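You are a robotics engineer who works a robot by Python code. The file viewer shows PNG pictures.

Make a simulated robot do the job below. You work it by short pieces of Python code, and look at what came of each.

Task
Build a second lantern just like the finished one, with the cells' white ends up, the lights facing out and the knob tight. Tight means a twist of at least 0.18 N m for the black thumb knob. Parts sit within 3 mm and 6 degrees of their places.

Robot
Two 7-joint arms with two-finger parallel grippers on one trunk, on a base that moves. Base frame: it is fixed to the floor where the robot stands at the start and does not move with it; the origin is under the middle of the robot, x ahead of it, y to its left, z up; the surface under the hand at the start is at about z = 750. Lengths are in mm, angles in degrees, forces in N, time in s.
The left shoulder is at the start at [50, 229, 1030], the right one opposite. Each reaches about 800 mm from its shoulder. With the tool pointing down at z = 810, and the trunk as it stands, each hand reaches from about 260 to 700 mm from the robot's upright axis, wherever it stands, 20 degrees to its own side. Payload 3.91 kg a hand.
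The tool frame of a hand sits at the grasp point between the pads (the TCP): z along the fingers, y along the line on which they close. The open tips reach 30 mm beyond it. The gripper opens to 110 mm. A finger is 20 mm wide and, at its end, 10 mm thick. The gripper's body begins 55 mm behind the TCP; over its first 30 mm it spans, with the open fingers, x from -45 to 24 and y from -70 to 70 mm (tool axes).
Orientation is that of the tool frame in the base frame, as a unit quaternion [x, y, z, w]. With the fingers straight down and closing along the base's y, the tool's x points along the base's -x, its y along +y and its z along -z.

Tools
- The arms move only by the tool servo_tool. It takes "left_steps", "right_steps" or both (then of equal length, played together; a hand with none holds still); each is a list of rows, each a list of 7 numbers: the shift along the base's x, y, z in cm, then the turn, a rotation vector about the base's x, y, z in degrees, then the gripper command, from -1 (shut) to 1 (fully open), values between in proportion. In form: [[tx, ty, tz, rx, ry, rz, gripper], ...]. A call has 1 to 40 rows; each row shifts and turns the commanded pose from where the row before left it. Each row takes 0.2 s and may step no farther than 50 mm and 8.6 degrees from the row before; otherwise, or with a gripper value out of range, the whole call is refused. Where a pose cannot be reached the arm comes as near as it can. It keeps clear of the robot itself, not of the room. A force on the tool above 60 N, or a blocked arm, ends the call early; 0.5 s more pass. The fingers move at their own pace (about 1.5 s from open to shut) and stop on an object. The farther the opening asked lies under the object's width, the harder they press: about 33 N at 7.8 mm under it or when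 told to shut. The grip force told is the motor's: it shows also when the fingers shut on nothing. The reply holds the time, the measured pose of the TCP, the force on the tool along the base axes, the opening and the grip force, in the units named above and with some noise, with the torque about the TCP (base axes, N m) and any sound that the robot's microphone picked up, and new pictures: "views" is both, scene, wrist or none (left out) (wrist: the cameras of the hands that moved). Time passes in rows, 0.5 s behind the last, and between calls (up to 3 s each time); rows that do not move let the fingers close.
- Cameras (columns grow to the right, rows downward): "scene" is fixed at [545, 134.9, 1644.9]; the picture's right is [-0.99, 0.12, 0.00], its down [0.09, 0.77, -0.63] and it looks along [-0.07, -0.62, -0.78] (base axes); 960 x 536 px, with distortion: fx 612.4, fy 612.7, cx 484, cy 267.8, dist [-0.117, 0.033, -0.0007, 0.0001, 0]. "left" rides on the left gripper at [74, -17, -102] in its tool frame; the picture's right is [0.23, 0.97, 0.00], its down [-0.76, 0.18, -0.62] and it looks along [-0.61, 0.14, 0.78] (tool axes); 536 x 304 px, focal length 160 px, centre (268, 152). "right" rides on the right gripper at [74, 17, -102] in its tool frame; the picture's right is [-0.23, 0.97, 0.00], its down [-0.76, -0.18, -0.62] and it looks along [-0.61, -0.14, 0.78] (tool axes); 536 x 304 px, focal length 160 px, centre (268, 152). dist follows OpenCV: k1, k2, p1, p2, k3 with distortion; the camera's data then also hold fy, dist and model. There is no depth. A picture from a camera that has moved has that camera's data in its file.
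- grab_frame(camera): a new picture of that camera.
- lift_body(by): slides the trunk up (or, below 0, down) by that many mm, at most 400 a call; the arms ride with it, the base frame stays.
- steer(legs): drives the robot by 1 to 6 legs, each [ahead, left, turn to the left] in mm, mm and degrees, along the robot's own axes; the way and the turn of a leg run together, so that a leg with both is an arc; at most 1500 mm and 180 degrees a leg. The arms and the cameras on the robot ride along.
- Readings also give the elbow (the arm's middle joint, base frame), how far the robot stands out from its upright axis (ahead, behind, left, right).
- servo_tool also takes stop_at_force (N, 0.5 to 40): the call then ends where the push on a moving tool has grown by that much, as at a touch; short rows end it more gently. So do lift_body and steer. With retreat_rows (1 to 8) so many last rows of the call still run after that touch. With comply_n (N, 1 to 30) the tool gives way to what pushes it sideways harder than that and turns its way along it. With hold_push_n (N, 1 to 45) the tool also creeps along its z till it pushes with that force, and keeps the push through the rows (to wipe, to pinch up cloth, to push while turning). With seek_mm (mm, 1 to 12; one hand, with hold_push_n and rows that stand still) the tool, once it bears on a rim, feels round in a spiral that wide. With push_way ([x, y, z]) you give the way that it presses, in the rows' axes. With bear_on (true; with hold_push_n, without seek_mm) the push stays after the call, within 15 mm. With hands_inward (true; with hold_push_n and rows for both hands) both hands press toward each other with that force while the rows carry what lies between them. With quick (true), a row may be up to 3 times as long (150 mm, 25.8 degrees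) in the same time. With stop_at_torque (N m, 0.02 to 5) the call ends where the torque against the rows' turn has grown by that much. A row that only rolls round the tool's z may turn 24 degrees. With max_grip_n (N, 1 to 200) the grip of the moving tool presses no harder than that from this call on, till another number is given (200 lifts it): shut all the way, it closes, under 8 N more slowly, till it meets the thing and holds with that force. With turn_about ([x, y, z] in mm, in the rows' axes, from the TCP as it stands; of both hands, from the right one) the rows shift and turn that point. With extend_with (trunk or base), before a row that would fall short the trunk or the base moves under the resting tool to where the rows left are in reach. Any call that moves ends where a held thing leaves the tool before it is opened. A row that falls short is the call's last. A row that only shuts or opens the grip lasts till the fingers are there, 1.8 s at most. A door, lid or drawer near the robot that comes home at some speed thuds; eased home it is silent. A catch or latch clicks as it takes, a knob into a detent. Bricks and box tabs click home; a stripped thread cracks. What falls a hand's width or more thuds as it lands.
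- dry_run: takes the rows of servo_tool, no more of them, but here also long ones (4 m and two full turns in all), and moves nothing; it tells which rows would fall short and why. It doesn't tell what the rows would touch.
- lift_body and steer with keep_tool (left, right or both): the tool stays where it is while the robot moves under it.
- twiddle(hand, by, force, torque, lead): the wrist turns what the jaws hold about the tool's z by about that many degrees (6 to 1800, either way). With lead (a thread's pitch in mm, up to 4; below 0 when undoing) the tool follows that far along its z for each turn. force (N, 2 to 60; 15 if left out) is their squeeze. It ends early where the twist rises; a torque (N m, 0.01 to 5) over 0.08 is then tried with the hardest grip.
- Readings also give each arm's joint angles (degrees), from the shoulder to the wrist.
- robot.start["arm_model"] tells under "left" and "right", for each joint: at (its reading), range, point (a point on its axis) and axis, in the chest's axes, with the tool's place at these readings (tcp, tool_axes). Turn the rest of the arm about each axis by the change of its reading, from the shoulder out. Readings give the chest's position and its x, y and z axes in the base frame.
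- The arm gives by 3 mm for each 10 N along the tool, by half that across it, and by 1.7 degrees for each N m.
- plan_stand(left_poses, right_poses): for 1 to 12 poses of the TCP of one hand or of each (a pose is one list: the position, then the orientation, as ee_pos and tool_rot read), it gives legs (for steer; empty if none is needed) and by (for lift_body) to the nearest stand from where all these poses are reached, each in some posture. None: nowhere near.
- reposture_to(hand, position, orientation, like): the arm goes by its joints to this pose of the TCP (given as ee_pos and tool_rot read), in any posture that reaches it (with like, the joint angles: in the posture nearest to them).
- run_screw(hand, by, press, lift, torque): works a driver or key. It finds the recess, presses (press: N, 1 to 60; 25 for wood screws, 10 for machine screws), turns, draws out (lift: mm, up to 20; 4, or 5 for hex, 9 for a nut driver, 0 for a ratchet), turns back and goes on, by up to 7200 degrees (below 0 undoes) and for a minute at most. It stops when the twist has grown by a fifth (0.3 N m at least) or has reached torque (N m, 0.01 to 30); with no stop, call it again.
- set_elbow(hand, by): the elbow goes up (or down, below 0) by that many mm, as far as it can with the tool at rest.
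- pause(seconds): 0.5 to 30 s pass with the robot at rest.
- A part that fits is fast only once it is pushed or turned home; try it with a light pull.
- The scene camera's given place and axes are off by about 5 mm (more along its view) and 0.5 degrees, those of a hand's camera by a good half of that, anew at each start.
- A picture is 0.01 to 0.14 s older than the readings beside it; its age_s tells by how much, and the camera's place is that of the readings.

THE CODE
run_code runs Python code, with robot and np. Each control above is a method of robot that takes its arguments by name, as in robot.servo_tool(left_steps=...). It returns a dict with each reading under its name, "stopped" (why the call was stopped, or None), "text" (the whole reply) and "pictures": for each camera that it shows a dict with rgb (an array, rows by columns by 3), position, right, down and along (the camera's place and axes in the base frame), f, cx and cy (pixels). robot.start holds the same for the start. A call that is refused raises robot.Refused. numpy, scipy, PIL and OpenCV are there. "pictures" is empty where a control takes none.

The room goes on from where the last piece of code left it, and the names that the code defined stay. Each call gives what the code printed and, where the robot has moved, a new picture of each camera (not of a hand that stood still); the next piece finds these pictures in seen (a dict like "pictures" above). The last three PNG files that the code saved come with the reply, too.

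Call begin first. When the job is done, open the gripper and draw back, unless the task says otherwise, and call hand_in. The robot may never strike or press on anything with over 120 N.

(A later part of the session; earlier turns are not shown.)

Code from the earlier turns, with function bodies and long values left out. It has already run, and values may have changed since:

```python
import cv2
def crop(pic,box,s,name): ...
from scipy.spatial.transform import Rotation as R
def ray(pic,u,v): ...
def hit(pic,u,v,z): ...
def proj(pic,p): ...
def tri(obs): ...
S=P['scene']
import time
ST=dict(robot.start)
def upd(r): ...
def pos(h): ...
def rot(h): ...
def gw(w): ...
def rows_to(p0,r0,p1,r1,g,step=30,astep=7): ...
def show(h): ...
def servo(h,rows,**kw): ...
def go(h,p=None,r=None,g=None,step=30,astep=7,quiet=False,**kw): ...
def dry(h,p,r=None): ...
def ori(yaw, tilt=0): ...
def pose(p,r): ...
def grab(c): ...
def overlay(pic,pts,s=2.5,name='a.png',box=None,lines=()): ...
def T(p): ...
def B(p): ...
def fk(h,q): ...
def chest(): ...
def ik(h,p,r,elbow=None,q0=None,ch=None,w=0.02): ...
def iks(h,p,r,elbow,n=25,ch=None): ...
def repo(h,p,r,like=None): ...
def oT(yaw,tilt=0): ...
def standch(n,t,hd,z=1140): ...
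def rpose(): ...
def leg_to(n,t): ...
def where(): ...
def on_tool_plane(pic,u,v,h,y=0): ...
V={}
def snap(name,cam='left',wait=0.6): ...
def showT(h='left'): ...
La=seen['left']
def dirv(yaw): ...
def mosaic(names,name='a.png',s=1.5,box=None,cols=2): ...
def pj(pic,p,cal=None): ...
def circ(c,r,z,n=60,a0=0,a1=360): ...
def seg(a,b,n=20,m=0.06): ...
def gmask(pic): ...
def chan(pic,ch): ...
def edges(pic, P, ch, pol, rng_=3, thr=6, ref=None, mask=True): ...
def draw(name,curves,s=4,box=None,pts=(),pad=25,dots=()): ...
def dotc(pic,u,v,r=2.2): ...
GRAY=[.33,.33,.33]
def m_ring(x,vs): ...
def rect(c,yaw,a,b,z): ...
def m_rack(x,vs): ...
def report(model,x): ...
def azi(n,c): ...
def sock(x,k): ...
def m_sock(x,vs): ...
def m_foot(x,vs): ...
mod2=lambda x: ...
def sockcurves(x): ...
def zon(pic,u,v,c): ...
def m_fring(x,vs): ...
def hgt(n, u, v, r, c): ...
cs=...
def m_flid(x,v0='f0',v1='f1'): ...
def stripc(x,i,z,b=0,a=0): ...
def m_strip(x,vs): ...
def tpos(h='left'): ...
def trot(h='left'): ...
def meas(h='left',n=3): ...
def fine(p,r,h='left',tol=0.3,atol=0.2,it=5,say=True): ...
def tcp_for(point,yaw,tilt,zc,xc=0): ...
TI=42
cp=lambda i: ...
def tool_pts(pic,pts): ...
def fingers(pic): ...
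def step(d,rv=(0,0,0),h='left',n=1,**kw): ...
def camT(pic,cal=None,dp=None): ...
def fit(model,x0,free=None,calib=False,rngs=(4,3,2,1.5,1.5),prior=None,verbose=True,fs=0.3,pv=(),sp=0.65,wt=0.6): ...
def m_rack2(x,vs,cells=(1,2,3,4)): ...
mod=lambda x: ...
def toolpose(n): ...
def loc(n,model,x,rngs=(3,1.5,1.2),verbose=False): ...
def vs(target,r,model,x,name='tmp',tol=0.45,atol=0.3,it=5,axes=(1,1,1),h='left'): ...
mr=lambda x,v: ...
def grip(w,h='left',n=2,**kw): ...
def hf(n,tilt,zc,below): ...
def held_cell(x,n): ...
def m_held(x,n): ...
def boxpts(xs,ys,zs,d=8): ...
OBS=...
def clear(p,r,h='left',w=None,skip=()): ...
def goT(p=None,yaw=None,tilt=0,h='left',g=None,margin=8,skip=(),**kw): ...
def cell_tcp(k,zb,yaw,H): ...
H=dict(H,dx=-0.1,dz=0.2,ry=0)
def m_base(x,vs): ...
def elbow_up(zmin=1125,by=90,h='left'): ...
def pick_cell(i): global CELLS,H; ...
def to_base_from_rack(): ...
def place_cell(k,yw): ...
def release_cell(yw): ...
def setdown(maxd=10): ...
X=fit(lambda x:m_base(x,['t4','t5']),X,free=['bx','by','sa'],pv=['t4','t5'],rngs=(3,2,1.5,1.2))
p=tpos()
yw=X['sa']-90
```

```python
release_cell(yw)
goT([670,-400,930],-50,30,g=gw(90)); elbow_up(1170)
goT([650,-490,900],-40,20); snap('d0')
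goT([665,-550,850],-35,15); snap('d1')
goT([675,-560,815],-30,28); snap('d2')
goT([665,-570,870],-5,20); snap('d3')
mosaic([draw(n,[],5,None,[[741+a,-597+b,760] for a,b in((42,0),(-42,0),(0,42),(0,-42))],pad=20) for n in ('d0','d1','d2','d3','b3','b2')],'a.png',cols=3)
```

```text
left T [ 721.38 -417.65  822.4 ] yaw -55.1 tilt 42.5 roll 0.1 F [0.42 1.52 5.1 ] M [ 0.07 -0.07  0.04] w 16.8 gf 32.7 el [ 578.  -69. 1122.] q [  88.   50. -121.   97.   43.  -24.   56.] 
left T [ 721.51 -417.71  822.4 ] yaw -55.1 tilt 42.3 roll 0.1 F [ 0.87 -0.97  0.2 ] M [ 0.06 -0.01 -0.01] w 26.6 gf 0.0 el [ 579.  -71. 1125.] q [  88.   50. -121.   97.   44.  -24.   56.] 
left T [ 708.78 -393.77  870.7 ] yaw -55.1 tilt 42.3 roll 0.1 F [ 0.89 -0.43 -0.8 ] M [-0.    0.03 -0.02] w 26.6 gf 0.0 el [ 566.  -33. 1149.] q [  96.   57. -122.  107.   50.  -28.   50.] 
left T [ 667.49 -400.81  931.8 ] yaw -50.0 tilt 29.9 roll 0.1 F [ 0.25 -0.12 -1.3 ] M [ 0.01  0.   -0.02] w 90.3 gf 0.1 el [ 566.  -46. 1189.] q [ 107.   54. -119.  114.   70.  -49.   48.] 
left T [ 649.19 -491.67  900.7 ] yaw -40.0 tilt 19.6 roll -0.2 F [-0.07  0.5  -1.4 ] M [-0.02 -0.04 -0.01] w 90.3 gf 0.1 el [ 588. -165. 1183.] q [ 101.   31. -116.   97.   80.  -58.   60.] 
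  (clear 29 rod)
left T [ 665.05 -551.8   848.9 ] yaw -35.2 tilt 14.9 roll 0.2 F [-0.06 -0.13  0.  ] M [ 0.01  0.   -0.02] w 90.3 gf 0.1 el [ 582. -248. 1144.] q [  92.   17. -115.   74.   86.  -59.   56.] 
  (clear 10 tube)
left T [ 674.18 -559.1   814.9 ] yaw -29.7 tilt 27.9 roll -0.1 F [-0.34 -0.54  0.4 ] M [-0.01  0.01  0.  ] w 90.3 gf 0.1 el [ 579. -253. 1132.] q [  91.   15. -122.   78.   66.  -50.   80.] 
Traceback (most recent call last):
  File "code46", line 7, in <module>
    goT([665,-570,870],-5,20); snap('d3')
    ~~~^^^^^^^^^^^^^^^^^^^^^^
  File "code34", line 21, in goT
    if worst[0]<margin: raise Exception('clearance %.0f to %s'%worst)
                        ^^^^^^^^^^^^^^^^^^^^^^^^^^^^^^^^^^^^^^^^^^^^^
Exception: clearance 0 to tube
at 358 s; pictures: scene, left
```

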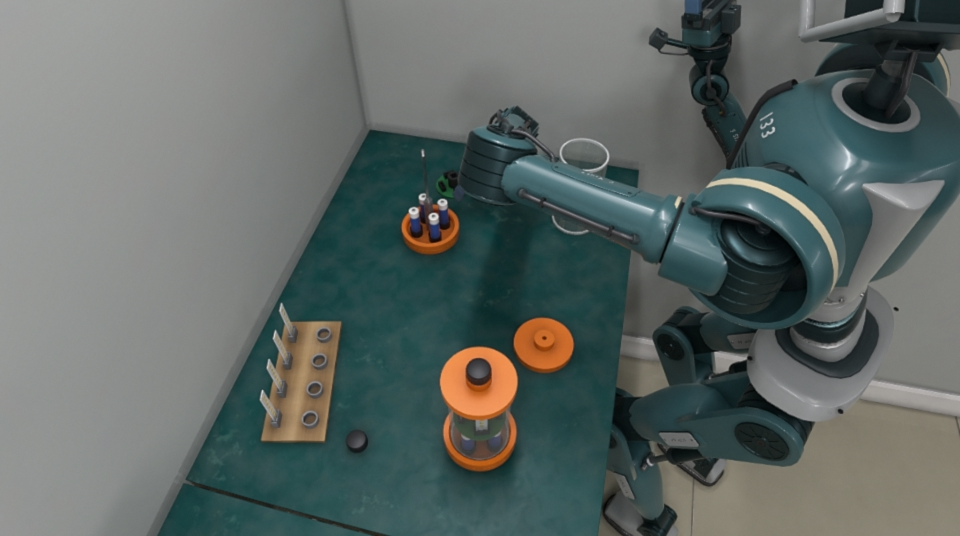

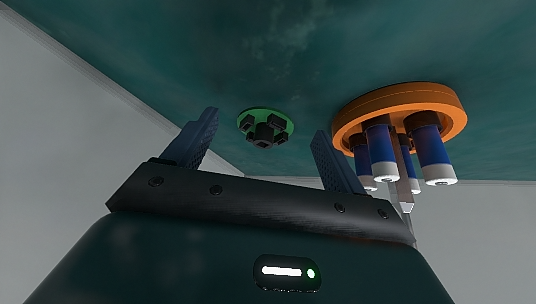

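```python
goT([690,-565,880],-30,15); snap('d3')
goT([715,-585,860],-20,0); snap('d4')
V['S0']=dict(S,cam='scene'); V['S1']=dict(grab('scene'),cam='scene')
a=cv2.absdiff(V['S0']['rgb'],V['S1']['rgb'])[200:240,550:600]; print('tube foot diff',a.mean(),a.max())
mosaic([draw(n,[],5,None,[[741+a,-597+b,760] for a,b in((42,0),(-42,0),(0,42),(0,-42))],pad=14) for n in ('d1','d2','d3','d4','b3','t3')],'a.png',cols=3)
V['La']=dict(La,cam='left',w=110,tcp=B([580.63,-341.59,1160.2]),rot=oT(-29.6,0))
def m_tube(x,vs):
    c=(x['tx'],x['ty']); return [(vs,circ(c,x['tr'],z,50),circ(c,x['tr']-2,z,50),GRAY,1,12) for z in (x['tz'],754)]
TU=dict(tx=482,ty=-560,tr=45,tz=912)
mosaic([draw(n,[f[1] for f in m_tube(TU,[])],5) for n in ('S0','La')],'b.png')
```

```text
(clear 12 tube)
left T [ 692.28 -564.2   883.6 ] yaw -30.1 tilt 15.4 roll -0.1 F [ 0.33  0.86 -0.2 ] M [0.02 0.01 0.02] w 90.3 gf 0.0 el [ 574. -263. 1155.] q [  94.   14. -112.   66.   90.  -63.   54.] 
left T [ 713.35 -583.2   860.6 ] yaw -20.0 tilt -0.2 roll -0.3 F [0.28 0.1  0.  ] M [ 0.03  0.01 -0.02] w 90.3 gf 0.0 el [ 507. -369. 1095.] q [  83.   -9. -105.   11.  103.  -80.   30.] 
tube foot diff 3.2401666666666666 42
at 362 s; pictures: scene, left, a.png, b.png
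```

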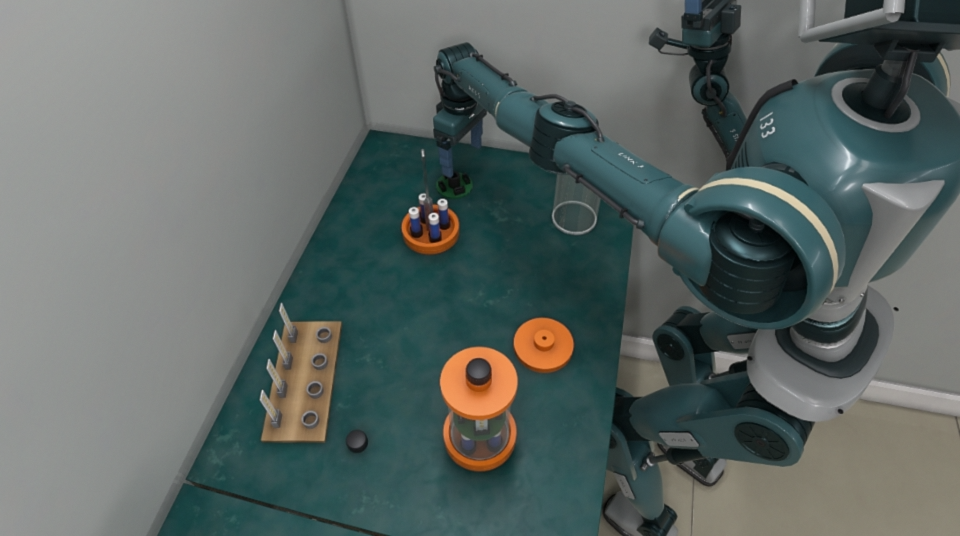

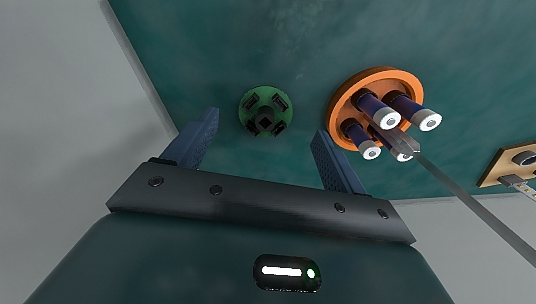

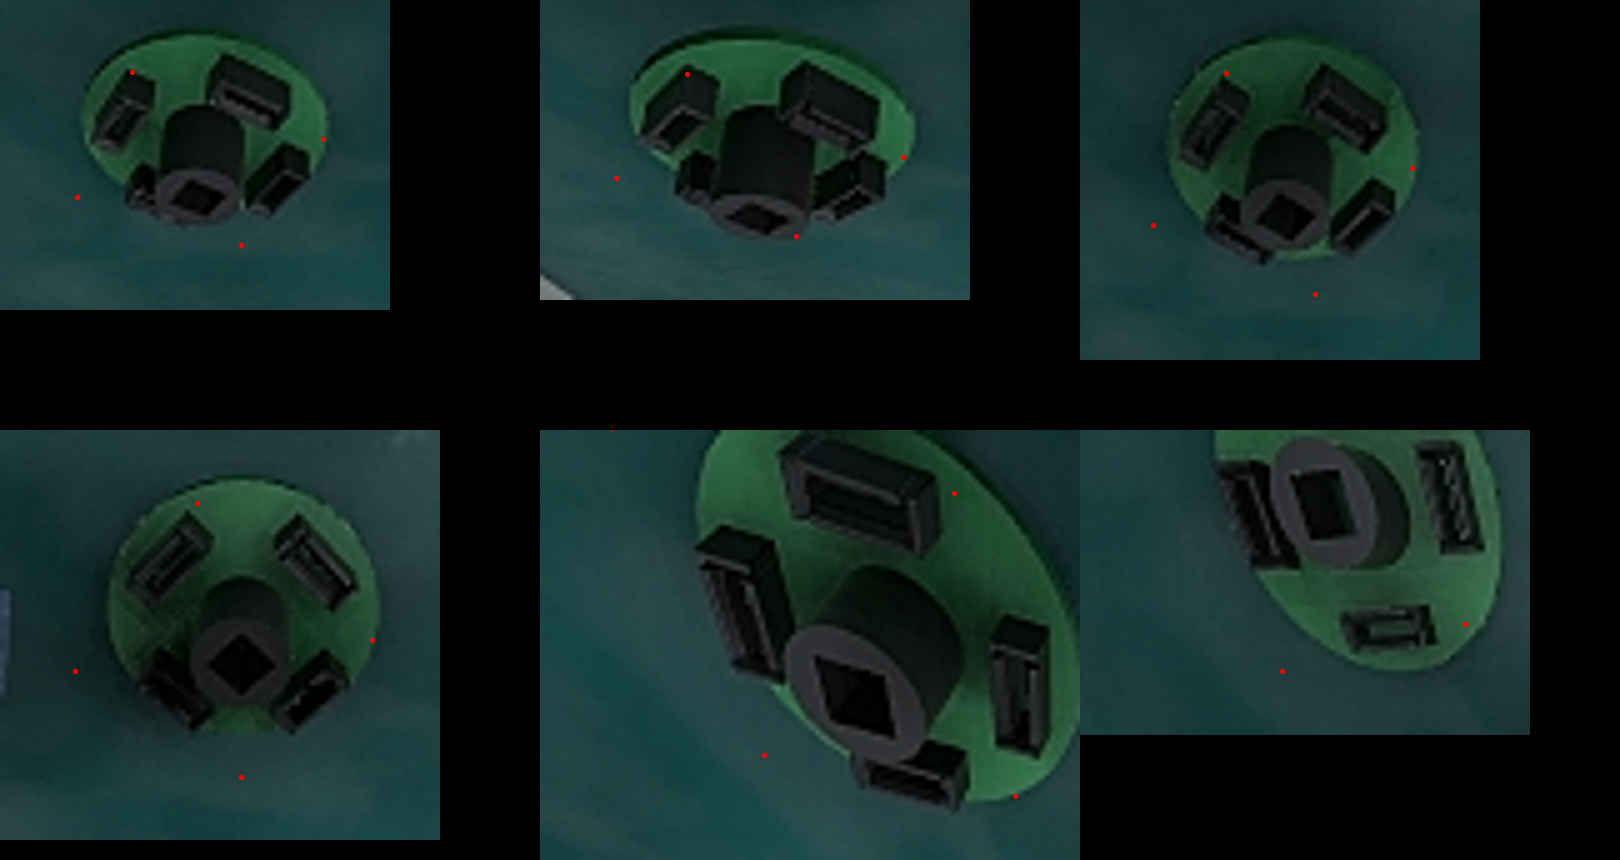

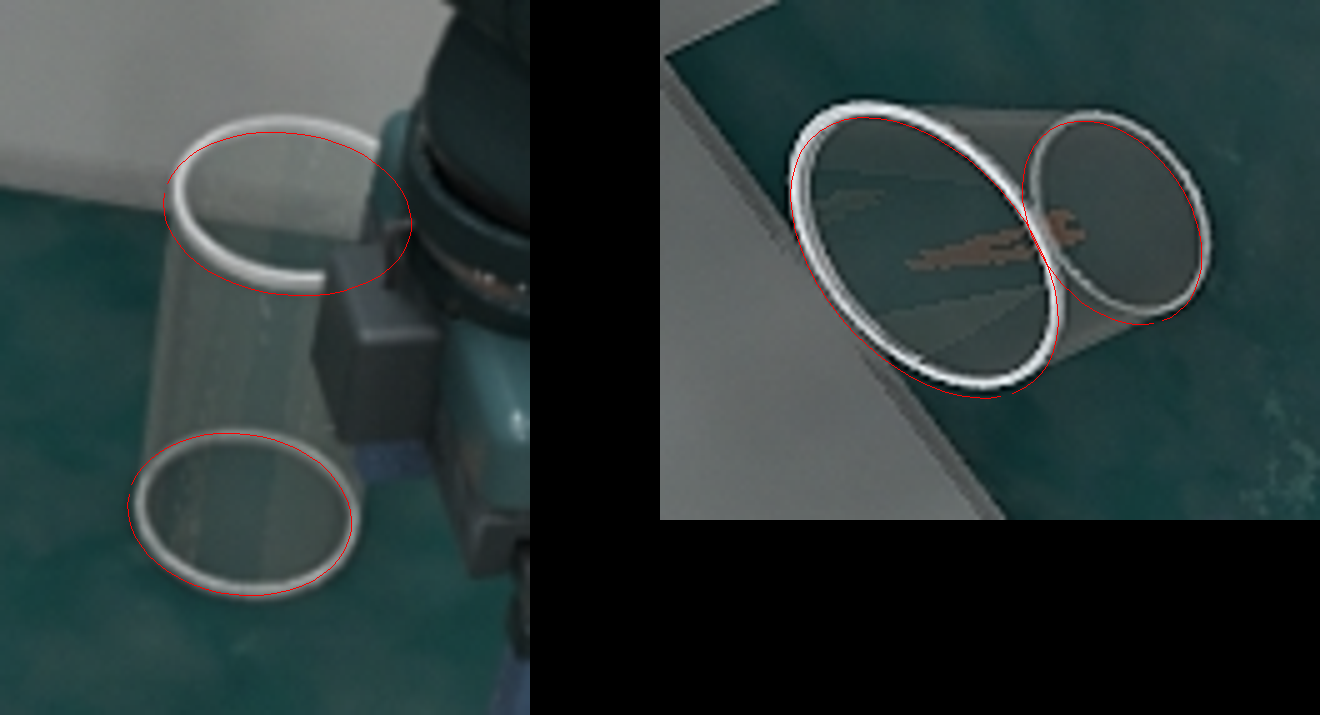

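```python
OBS['tube']=(477,-558,46,918)
GRN=[-1,2,-1]; G2=[0,1,0]
def board_feats(x,n,o,Rb,mask=True,slots=True,hub=True,disc=True):
    # board frame: origin at underside centre, x through a slot
    W=lambda P:o+Rb.apply(P); cam=Rb.inv().apply(camT(V[n])['position']-o); a=np.degrees(np.arctan2(cam[1],cam[0])); out=[]; th=x['th']
    if disc: out.append(([n],W(circ((0,0),x['dr'],th,60)),W(circ((0,0),x['dr']-3,th,60)),[0,1,-1],1,6,mask))
    if hub:
        out.append(([n],W(circ((0,0),x['hr'],x['hz'],14,a-75,a+75)),W(circ((0,0),x['hr']-2,x['hz'],14,a-75,a+75)),[.5,0,.5],1,5,mask))
        out.append(([n],W(circ((0,0),x['hr'],th,14,a-80,a+80)),W(circ((0,0),x['hr']-2,th,14,a-80,a+80)),G2,-1,8,mask))
        k=rect((0,0),0,x['sq'],x['sq'],x['hz'])
        for i in range(4): out.append(([n],W(seg(k[i],k[(i+1)%4],6,.18)),W(seg([0,0,x['hz']],[0,0,x['hz']],6)),GRAY,-1,6,mask))
    if slots:
        for j in range(4):
            c=x['sr']*dirv(90*j); kb=rect(c,90*j,x['st'],x['sl'],th); kt=rect(c,90*j,x['st'],x['sl'],x['sz']); mid=c+[0,0,(th+x['sz'])/2]
            vis=[(cam-kb[i])@dirv(90*j-90+90*i)>0 for i in range(4)]
            for i in range(4):
                k=kb if vis[i] else kt; nn=8 if i%2 else 3
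                out.append(([n],W(seg(k[i],k[(i+1)%4],nn,.15 if i%2 else .3)),W(seg(k[i],k[(i+1)%4],nn,.15 if i%2 else .3)-2*dirv(90*j-90+90*i)),G2,-1,10,mask))
                if vis[i]!=vis[i-1]: out.append(([n],W(seg(kb[i],kt[i],3,.25)),W(seg(mid,mid,3)),G2,-1,10,mask))
    return out
def m_board(x,vs):
    return [f for n in vs for f in board_feats(x,n,np.array([x['x'],x['y'],x['z']]),R.from_euler('z',x['yaw'],degrees=True))]
dv=['d1','d2','d3','d4','b3','b2','t3']
XB=dict(x=733,y=-589,z=752,yaw=27,th=3,dr=38,hr=12,hz=28,sq=6,sr=28,st=4.5,sl=12,sz=13)
XB=fit(lambda x:[f for n in dv for f in board_feats(x,n,np.array([x['x'],x['y'],x['z']]),R.identity(),slots=False,hub=False)],XB,free=['x','y','dr','th'],rngs=(5,3,2))
mosaic([draw(n,[f[1] for f in m_board(XB,[n])],6,pad=8) for n in dv[:6]],'a.png',cols=3)
```

```text
n 264 mad 0.53 x=733.65(0.21) y=-589.97(0.13) dr=37.90(0.10) th=1.62(0.30)
at 362 s; pictures: a.png
```

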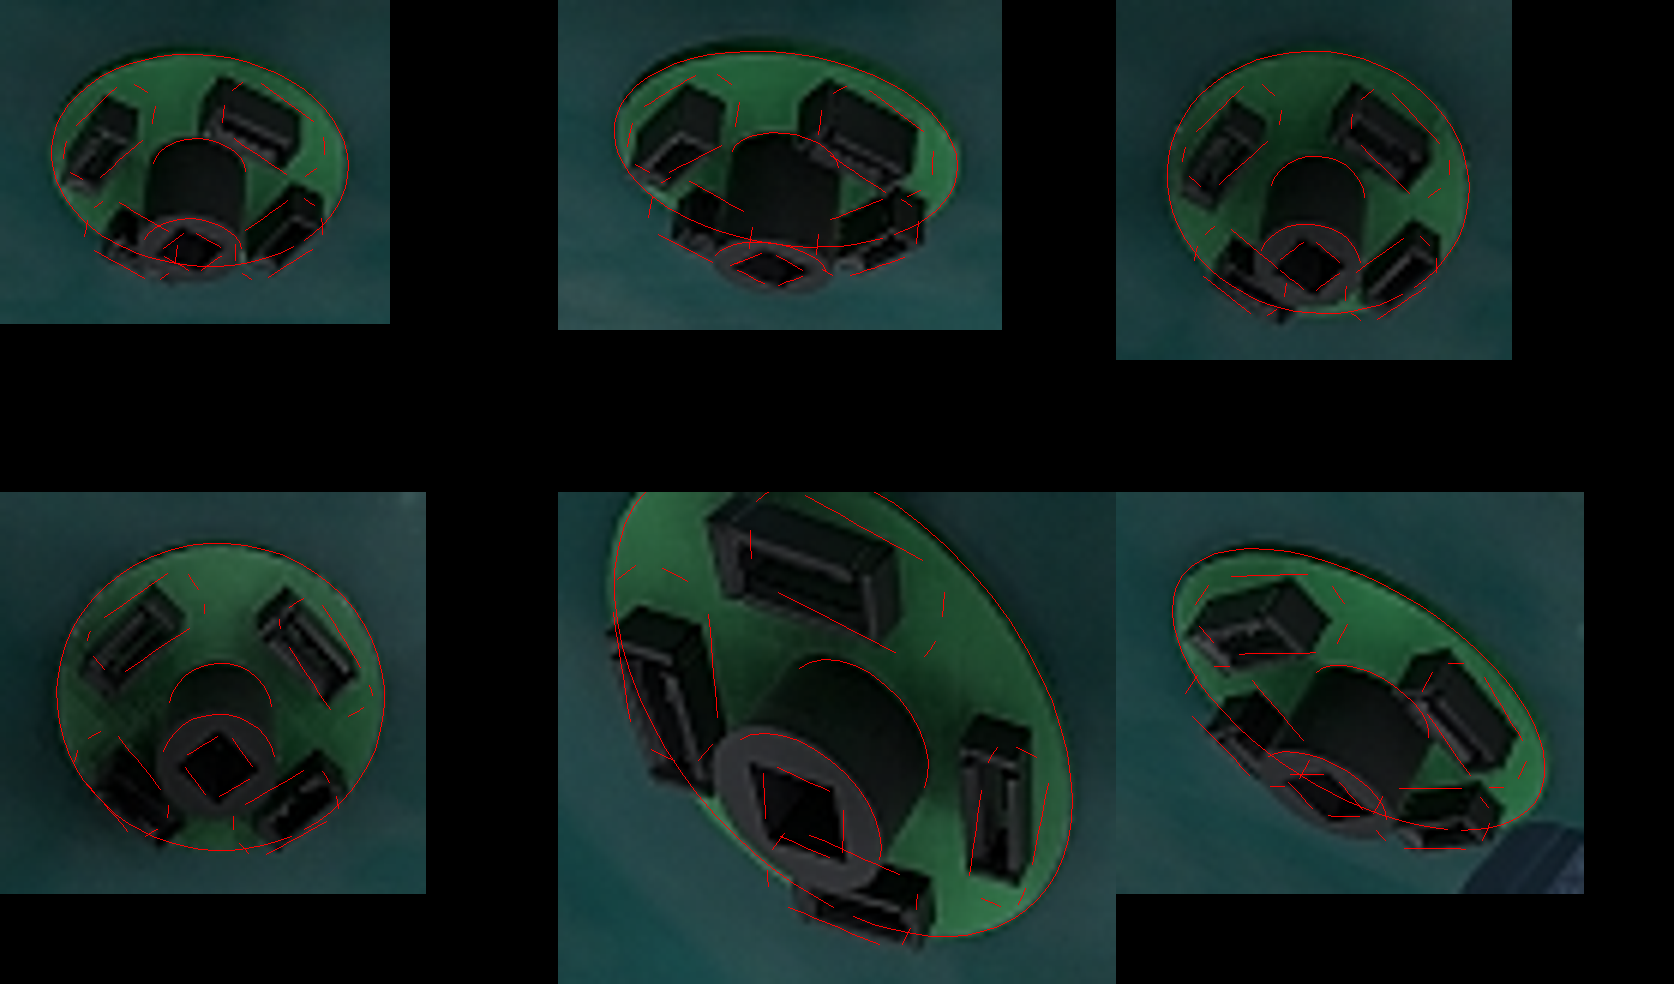

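```python
XB.update(yaw=19,sr=27,st=4,sl=11.5,z=751,th=3,hz=29)
XB=fit(lambda x:m_board(x,dv),XB,free=[k for k in XB if k!='th'],rngs=(2.5,1.5,1.2),pv=dv)
mosaic([draw(n,[f[1] for f in m_board(XB,[n])],6,pad=8) for n in dv[:6]],'a.png',cols=3)
# post
def m_post(x,vs):
    out=[]
    for n in vs:
        c=np.array([X['bx'],X['by'],0]); k=rect(c,X['sa']+45,x['ph'],x['ph'],0); a=azi(n,c)
        lat=[(p-c)@dirv(a+90) for p in k]
        for p in (k[int(np.argmax(lat))],k[int(np.argmin(lat))]): out.append(([n],seg(p+[0,0,826],p+[0,0,x['pz']],8),seg(c+[0,0,826],c+[0,0,x['pz']],8),GRAY,0,8))
    return out
cs=[np.array(rect((X['bx'],X['by']),X['sa']+45,6,6,z)+rect((X['bx'],X['by']),X['sa']+45,6,6,z)[:1]) for z in(826,840)]+[circ((X['bx'],X['by']),3,850,20,0,359)]
mosaic([draw(n,cs,9,pad=16) for n in ('d2','d4','d1')],'b.png',cols=3)
```

```text
Traceback (most recent call last):
  File "code49", line 3, in <module>
    XB=fit(lambda x:m_board(x,dv),XB,free=[k for k in XB if k!='th'],rngs=(2.5,1.5,1.2),pv=dv)
  File "code31", line 31, in fit
    s=least_squares(lambda d:res(v0+d),np.zeros(len(v0)),x_scale=1.0,max_nfev=25); sx=v0+s.x; res(sx)
  File "code31", line 31, in <lambda>
    s=least_squares(lambda d:res(v0+d),np.zeros(len(v0)),x_scale=1.0,max_nfev=25); sx=v0+s.x; res(sx)
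                             ~~~^^^^^^
  File "code31", line 23, in res
    r=[((np.atleast_2d(proj(cams[n],m[fi][1][e[:,0].astype(int)]))-e[:,1:3])*e[:,3:5]).sum(1) for fi,n,e in obs]
                                    ~~~~~~~~^^^^^^^^^^^^^^^^^^^^
IndexError: index 3 is out of bounds for axis 0 with size 3
at 362 s; pictures: none, as the robot has not moved
```

```python
def board_feats(x,n,o,Rb,mask=True,slots=True,hub=True,disc=True):
    W=lambda P:o+Rb.apply(P); cam=Rb.inv().apply(camT(V[n])['position']-o); a=np.degrees(np.arctan2(cam[1],cam[0])); out=[]; th=x['th']
    if disc: out.append(([n],W(circ((0,0),x['dr'],th,60)),W(circ((0,0),x['dr']-3,th,60)),[0,1,-1],1,6,mask))
    if hub:
        out.append(([n],W(circ((0,0),x['hr'],x['hz'],14,a-75,a+75)),W(circ((0,0),x['hr']-2,x['hz'],14,a-75,a+75)),[.5,0,.5],1,5,mask))
        out.append(([n],W(circ((0,0),x['hr'],th,14,a-80,a+80)),W(circ((0,0),x['hr']-2,th,14,a-80,a+80)),G2,-1,8,mask))
        k=rect((0,0),0,x['sq'],x['sq'],x['hz'])
        for i in range(4): out.append(([n],W(seg(k[i],k[(i+1)%4],6,.18)),W(seg([0,0,x['hz']],[0,0,x['hz']],6)),GRAY,-1,6,mask))
    if slots:
        for j in range(4):
            c=x['sr']*dirv(90*j); kb=rect(c,90*j,x['st'],x['sl'],th); kt=rect(c,90*j,x['st'],x['sl'],x['sz']); mid=c+[0,0,(th+x['sz'])/2]
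            dd=[(cam-kb[i])@dirv(90*j-90+90*i) for i in range(4)]; vis=[d>0 for d in dd]
            for i in range(4):
                k=kb if vis[i] else kt; nn=8 if i%2 else 3; sg=seg(k[i],k[(i+1)%4],nn,.15 if i%2 else .3)
                out.append(([n],W(sg),W(sg-2*dirv(90*j-90+90*i)),G2,-1,10,mask))
                out.append(([n] if vis[i]!=vis[i-1] else [],W(seg(kb[i],kt[i],3,.25)),W(seg(mid,mid,3)),G2,-1,10,mask))
    return out
t0=time.time()
XB=fit(lambda x:m_board(x,dv),XB,free=[k for k in XB if k!='th'],rngs=(2.5,1.5,1.2),pv=dv); print(time.time()-t0)
mosaic([draw(n,[f[1] for f in m_board(XB,[n])],6,pad=8) for n in dv[:6]],'a.png',cols=3)
cs=[np.array(rect((X['bx'],X['by']),X['sa']+45,6,6,z)+rect((X['bx'],X['by']),X['sa']+45,6,6,z)[:1]) for z in(826,840)]+[circ((X['bx'],X['by']),3,850,20,0,359)]
mosaic([draw(n,cs,9,pad=16) for n in ('d2','d4','d1')],'b.png',cols=3)
```

```text
n 1185 mad 0.31 x=733.82(0.55) y=-590.02(0.32) z=750.93(0.73) yaw=31.92(0.27) dr=37.98(0.16) hr=12.65(0.10) hz=28.93(0.17) sq=6.36(0.09) sr=27.29(0.12) st=4.19(0.08) sl=8.49(0.14) sz=14.72(0.21)
dp {'d1': [0.5, 0.6, 0.3], 'd2': [-0.2, -0.3, 0.3], 'd3': [-0.0, 0.3, -0.0], 'd4': [-0.0, 0.2, 0.5], 'b3': [-0.5, 0.8, -1.0], 'b2': [-0.6, -1.2, -0.1], 't3': [0.8, -0.5, 0.1]}
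81.48714137077332
at 362 s; pictures: a.png, b.png
```

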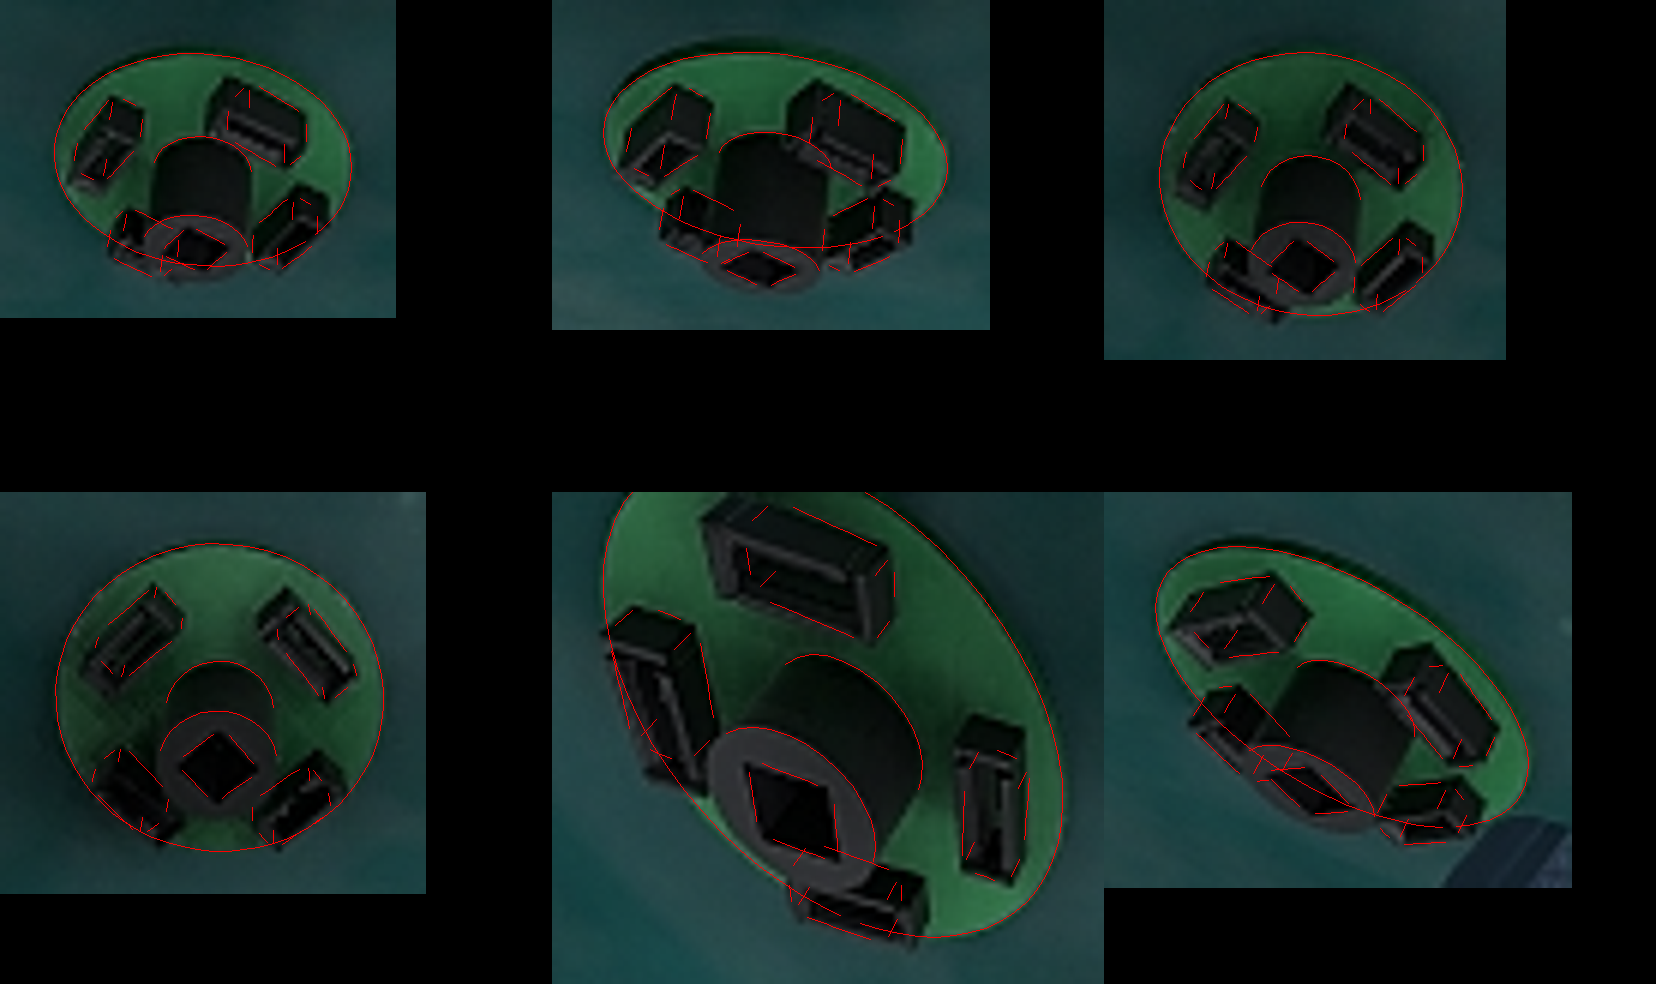

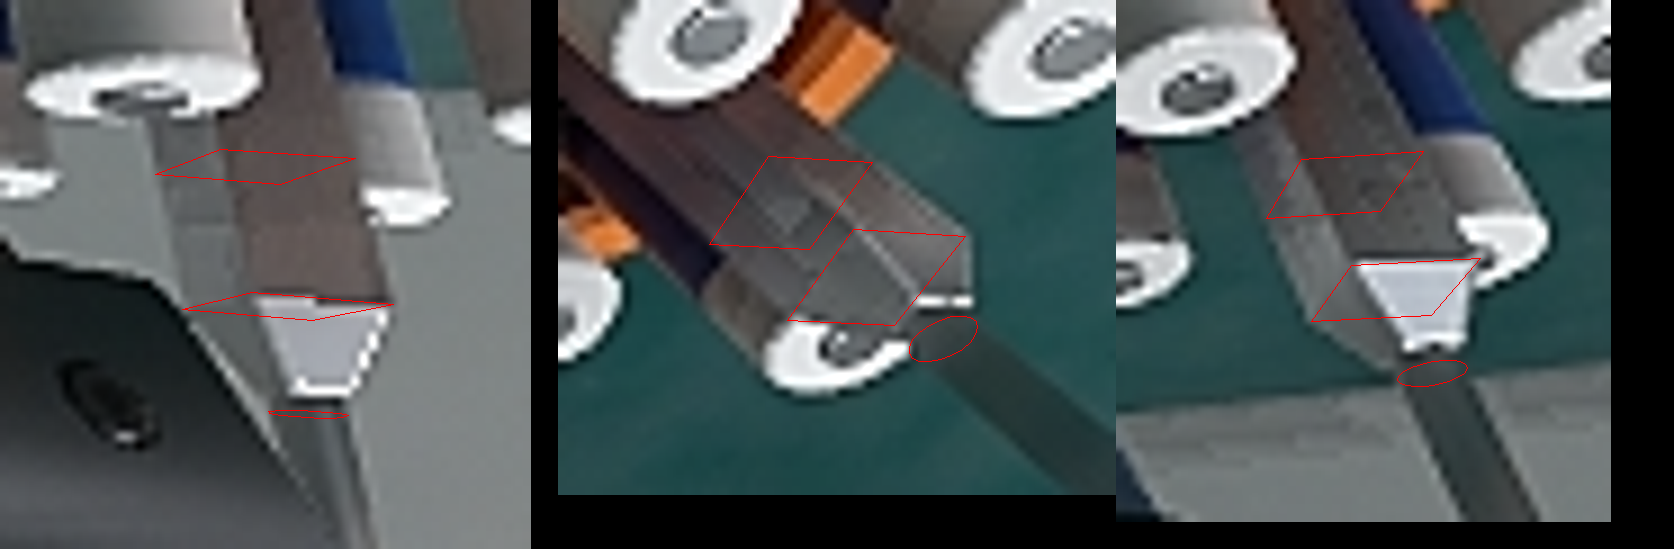

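```python
XB.update(yaw=37.5,sl=11.5)
XB=fit(lambda x:m_board(x,dv),XB,free=['yaw','sl','st','sr','sz','sq'],rngs=(2,1.2))
XB=fit(lambda x:m_board(x,dv),XB,free=[k for k in XB if k!='th'],rngs=(1.2,),pv=dv)
mosaic([draw(n,[f[1] for f in m_board(XB,[n])],6,pad=8) for n in dv[:6]],'a.png',cols=3)
```

```text
n 1253 mad 0.23 yaw=37.46(0.15) sl=11.19(0.07) st=4.35(0.06) sr=26.92(0.06) sz=14.61(0.14) sq=6.29(0.08)
n 1254 mad 0.20 x=733.90(0.55) y=-590.07(0.32) z=751.04(0.73) yaw=37.49(0.14) dr=37.98(0.16) hr=12.75(0.10) hz=28.83(0.16) sq=6.30(0.08) sr=26.91(0.11) st=4.45(0.07) sl=11.22(0.08) sz=14.39(0.20)
dp {'d1': [0.5, 0.6, 0.4], 'd2': [-0.2, -0.3, 0.3], 'd3': [-0.1, 0.3, 0.0], 'd4': [-0.0, 0.2, 0.4], 'b3': [-0.5, 0.8, -1.0], 'b2': [-0.5, -1.2, -0.2], 't3': [0.9, -0.4, 0.1]}
at 362 s; pictures: a.png
```

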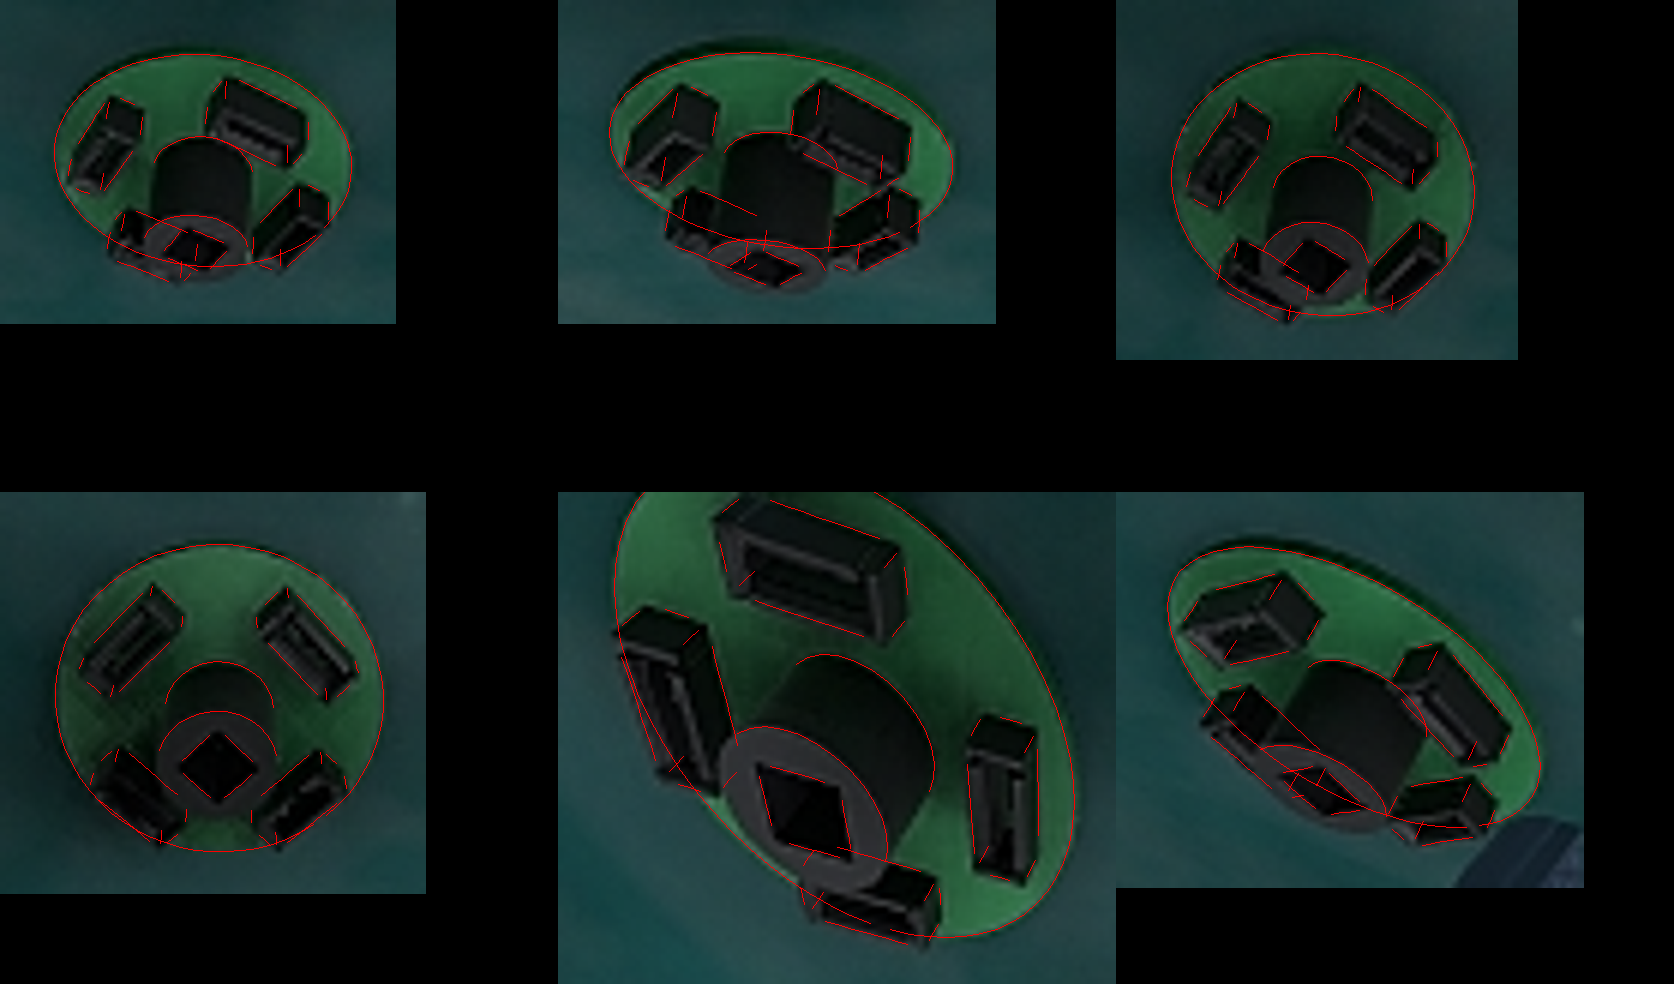

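```python
TB=50; ZB=22; YB=-40; HUBZ=780.0
hubp=np.array([XB['x'],XB['y'],HUBZ])
pg=tcp_for(hubp,YB,TB,ZB)
goT([690,-560,880],-35,25,g=gw(40)); elbow_up(1150)
goT(pg+[0,0,45],YB,TB)
def m_board_fast(x,vs): return m_board(x,vs)
vs(pg+[0,0,45],ori(YB,TB),m_board,XB,'e0',tol=1.2,atol=0.5,it=2)
step([0,0,-33],n=5,stop_at_force=5); assert not ST['stopped']
vs(pg+[0,0,12],ori(YB,TB),m_board,XB,'e1',tol=0.8,atol=0.4,it=3)
showT()
draw('e1',[f[1] for f in m_board(XB,['e1'])]+fingers(V['e1']),7,(210,90,330,180)).save('a.png')
```

```text
left T [ 691.12 -560.9   879.  ] yaw -35.0 tilt 25.1 roll -0.1 F [-0.37 -0.45 -0.4 ] M [ 0.02 -0.03 -0.02] w 40.7 gf 0.1 el [ 580. -243. 1168.] q [  97.   18. -118.   77.   80.  -52.   62.] 
left T [ 721.61 -579.89  840.8 ] yaw -40.1 tilt 49.7 roll 0.0 F [-0.45  0.37 -1.2 ] M [ 0.   -0.03  0.  ] w 40.7 gf 0.1 el [ 582. -229. 1120.] q [  88.   20. -121.   79.   31.  -40.   93.] 
  vs [ 1.67  1.67 -0.89] [-0.3  -0.1   0.09] dp [-0.8   0.34  0.4 ]
  vs [0.55 0.25 0.42] [-0.3  -0.12  0.05] dp [-0.46  0.14  0.23]
  vs [-0.74 -0.36  0.16] [-0.33 -0.1   0.09] dp [0.73 0.35 0.18]
  vs [ 0.85 -0.31  0.21] [ 0.16 -0.07  0.1 ] dp [ 0.27  0.8  -0.8 ]
  vs [-0.2  -0.67  0.31] [0.18 0.03 0.18] dp [ 0.06 -0.02  0.19]
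left T [ 723.26 -577.61  805.4 ] yaw -40.1 tilt 50.1 roll -0.2 F [-0.16 -0.16 -0.6 ] M [-0.01  0.02  0.01] w 40.7 gf 0.0 el [ 581. -236. 1094.] q [  83.   19. -121.   75.   26.  -38.   96.]
at 371 s; pictures: scene, left, a.png
```

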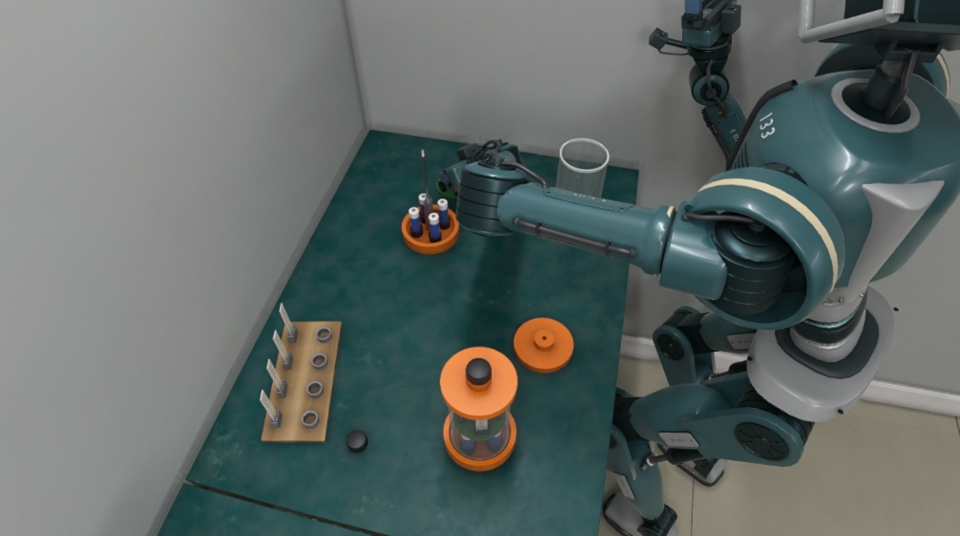

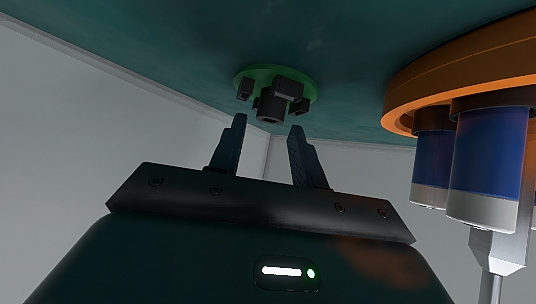

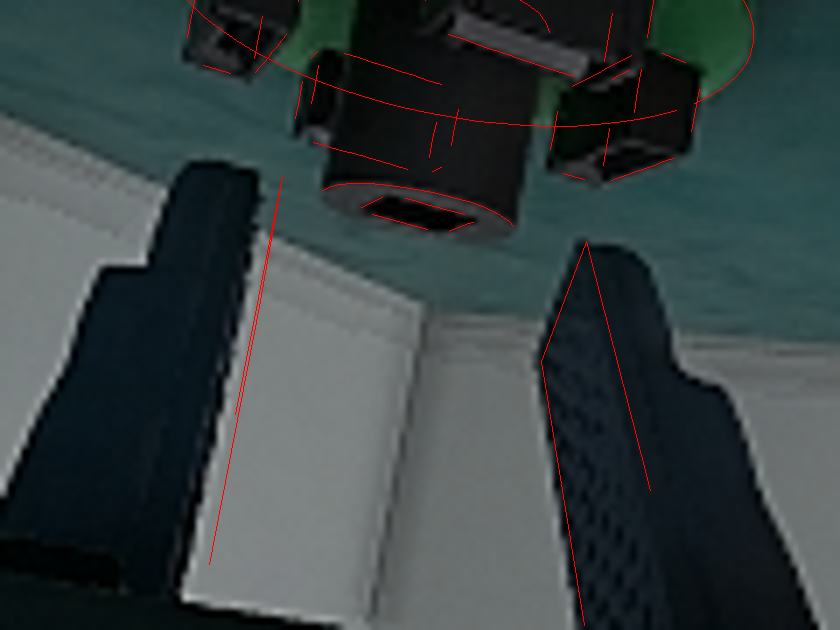

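```python
def fingers(pic):
    n=[k for k,v in V.items() if v is pic][0]; p,r=toolpose(n); w=pic['w']/2
    return [r.apply([[-10,s*w,-20],[-10,s*w,30],[10,s*w,30],[10,s*w,-20]])+p for s in (1,-1)]
step([0,0,-11.5],n=6,stop_at_force=4); showT()
snap('e2'); print(loc('e2',lambda x:m_board(x,['e2']),XB)[0]-pg)
grip(0,n=3); snap('e3')
def held_board(x,n):
    o,Rh=hf(n,TB,ZB,HUBZ-XB['z']); return o+Rh.apply([x['dx'],x['dy'],x['dz']]),Rh*R.from_rotvec(np.radians([x['rx'],x['ry'],0]))*R.from_euler('z',x['rz'],degrees=True)
def m_hb(x,n):
    o,Rb=held_board(x,n); return board_feats(XB,n,o,Rb)
HB0=dict(dx=0,dy=0,dz=0,rx=0,ry=0,rz=XB['yaw']-YB)
HBa=fit(lambda x:m_hb(x,'e3'),HB0,prior=dict(dx=1.5,rx=1,ry=1),rngs=(2.5,1.5,1.2))
step([0,0,12],n=4,stop_at_force=8); step([0,0,60],n=4); showT(); snap('e4')
HBb=fit(lambda x:m_hb(x,'e4'),HBa,prior=dict(dx=1.5,rx=1,ry=1),rngs=(2.5,1.5,1.2))
mosaic([draw(n,[f[1] for f in m_hb(h,n)]+fingers(V[n]),7,(215,70,335,160)) for n,h in(('e3',HBa),('e4',HBb))],'a.png')
```

```text
left T [ 721.7  -577.42  793.1 ] yaw -40.1 tilt 50.2 roll -0.3 F [ 0.07 -0.19  0.  ] M [ 0.   -0.01 -0.01] w 40.7 gf 0.1 el [ 578. -236. 1082.] q [  82.   18. -121.   74.   24.  -37.   96.] 
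[0.21 0.99 0.64]
left T [ 721.76 -577.29  793.2 ] yaw -39.9 tilt 50.1 roll -0.3 F [ 0.   -0.32  0.5 ] M [-0.08  0.01  0.03] w 24.7 gf 32.9 el [ 578. -236. 1082.] q [  82.   18. -121.   74.   24.  -37.   96.] 
n 110 mad 0.23 dx=0.54(0.43) dy=0.07(0.12) dz=-0.70(0.13) rx=0.25(0.27) ry=-0.26(0.37) rz=77.57(0.44)
left T [ 722.78 -577.46  865.2 ] yaw -40.1 tilt 50.2 roll -0.1 F [-0.38 -0.13 -0.4 ] M [ 0.01 -0.03  0.02] w 24.7 gf 33.1 el [ 584. -222. 1136.] q [  91.   21. -120.   82.   34.  -41.   91.] 
n 113 mad 0.25 dx=0.59(0.45) dy=0.07(0.14) dz=-0.60(0.15) rx=0.23(0.30) ry=-0.53(0.38) rz=77.58(0.43)
at 378 s; pictures: scene, left, a.png
```

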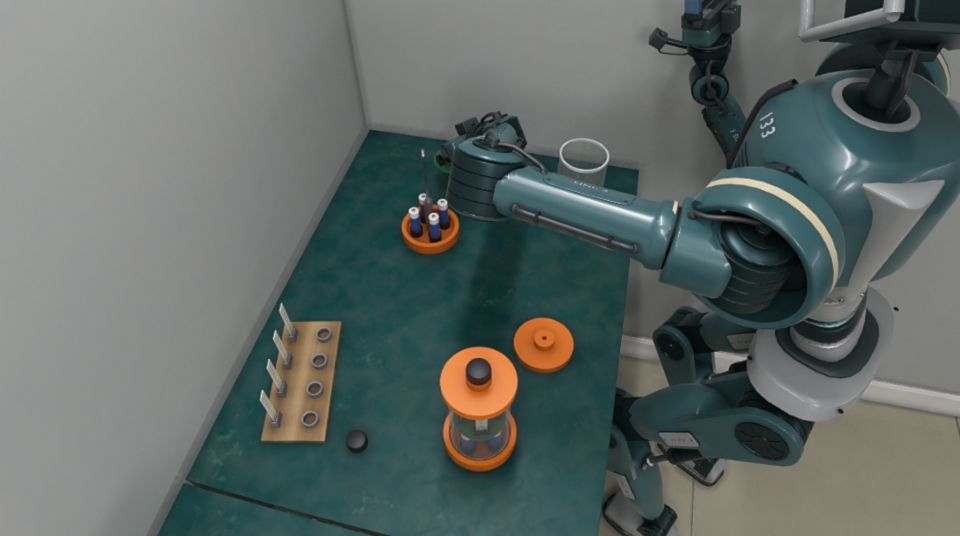

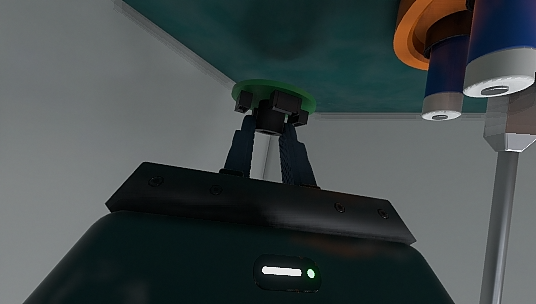

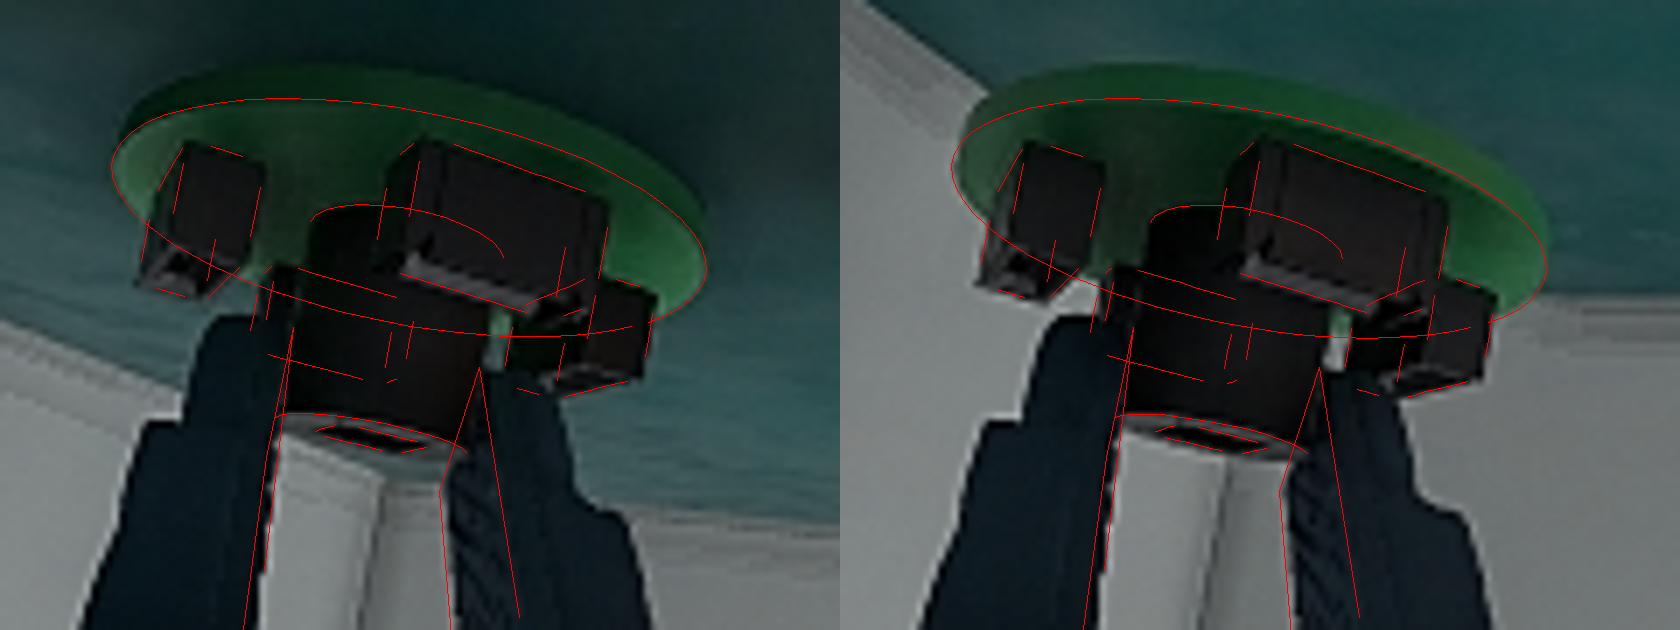

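```python
HBd=HBb
YP=X['sa']+45-HBd['rz']; print(YP)
def board_tcp(zu):
    off=R.from_euler('z',YP,degrees=True).apply([HBd['dx'],HBd['dy'],HBd['dz']])
    return tcp_for(np.array([X['bx'],X['by'],zu+HUBZ-XB['z']])-off,YP,TB,ZB)
goT([715,-570,1030],-35,TB); elbow_up(1220)
goT(board_tcp(985),YP,TB)
goT(board_tcp(969),YP,TB,step=6,stop_at_force=3); snap('e5')
bc=np.array([X['bx'],X['by'],0])
o,Rb=held_board(HBd,'e5'); print(o-bc,Rb.as_euler('xyz',degrees=True))
draw('e5',[f[1] for f in m_hb(HBd,'e5')][:2]+[seg(bc+[0,0,850],bc+[0,0,960],2,0),seg(o,o+Rb.apply([0,0,-60]),2,0)],6,(205,0,345,160)).save('a.png')
```

```text
2.0488995275623125
left T [ 714.7 -568.  1033.6] yaw -35.0 tilt 50.2 roll -0.1 F [ 0.16 -0.16 -0.7 ] M [ 0.02 -0.02 -0.01] w 24.7 gf 33.5 el [ 574. -196. 1240.] q [ 112.   25. -117.   92.   58.  -52.   81.] 
left T [ 727.68 -451.99 1025.5 ] yaw 1.9 tilt 50.1 roll 0.0 F [-0.13  0.38 -0.9 ] M [ 0.03  0.02 -0.01] w 24.7 gf 33.2 el [ 575. -176. 1247.] q [ 114.   28. -120.  100.   58.  -80.  108.] 
  (clear 26 rod)
left T [ 729.08 -454.47 1014.9 ] yaw 2.4 tilt 50.0 roll 0.2 F [-0.02 -0.85  0.  ] M [ 0.03  0.02 -0.01] w 24.7 gf 33.2 el [ 576. -179. 1241.] q [ 113.   28. -121.   99.   57.  -80.  109.] 
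[  0.53  -2.27 969.85] [-0.41 -0.49 79.92]
at 383 s; pictures: scene, left, a.png
```

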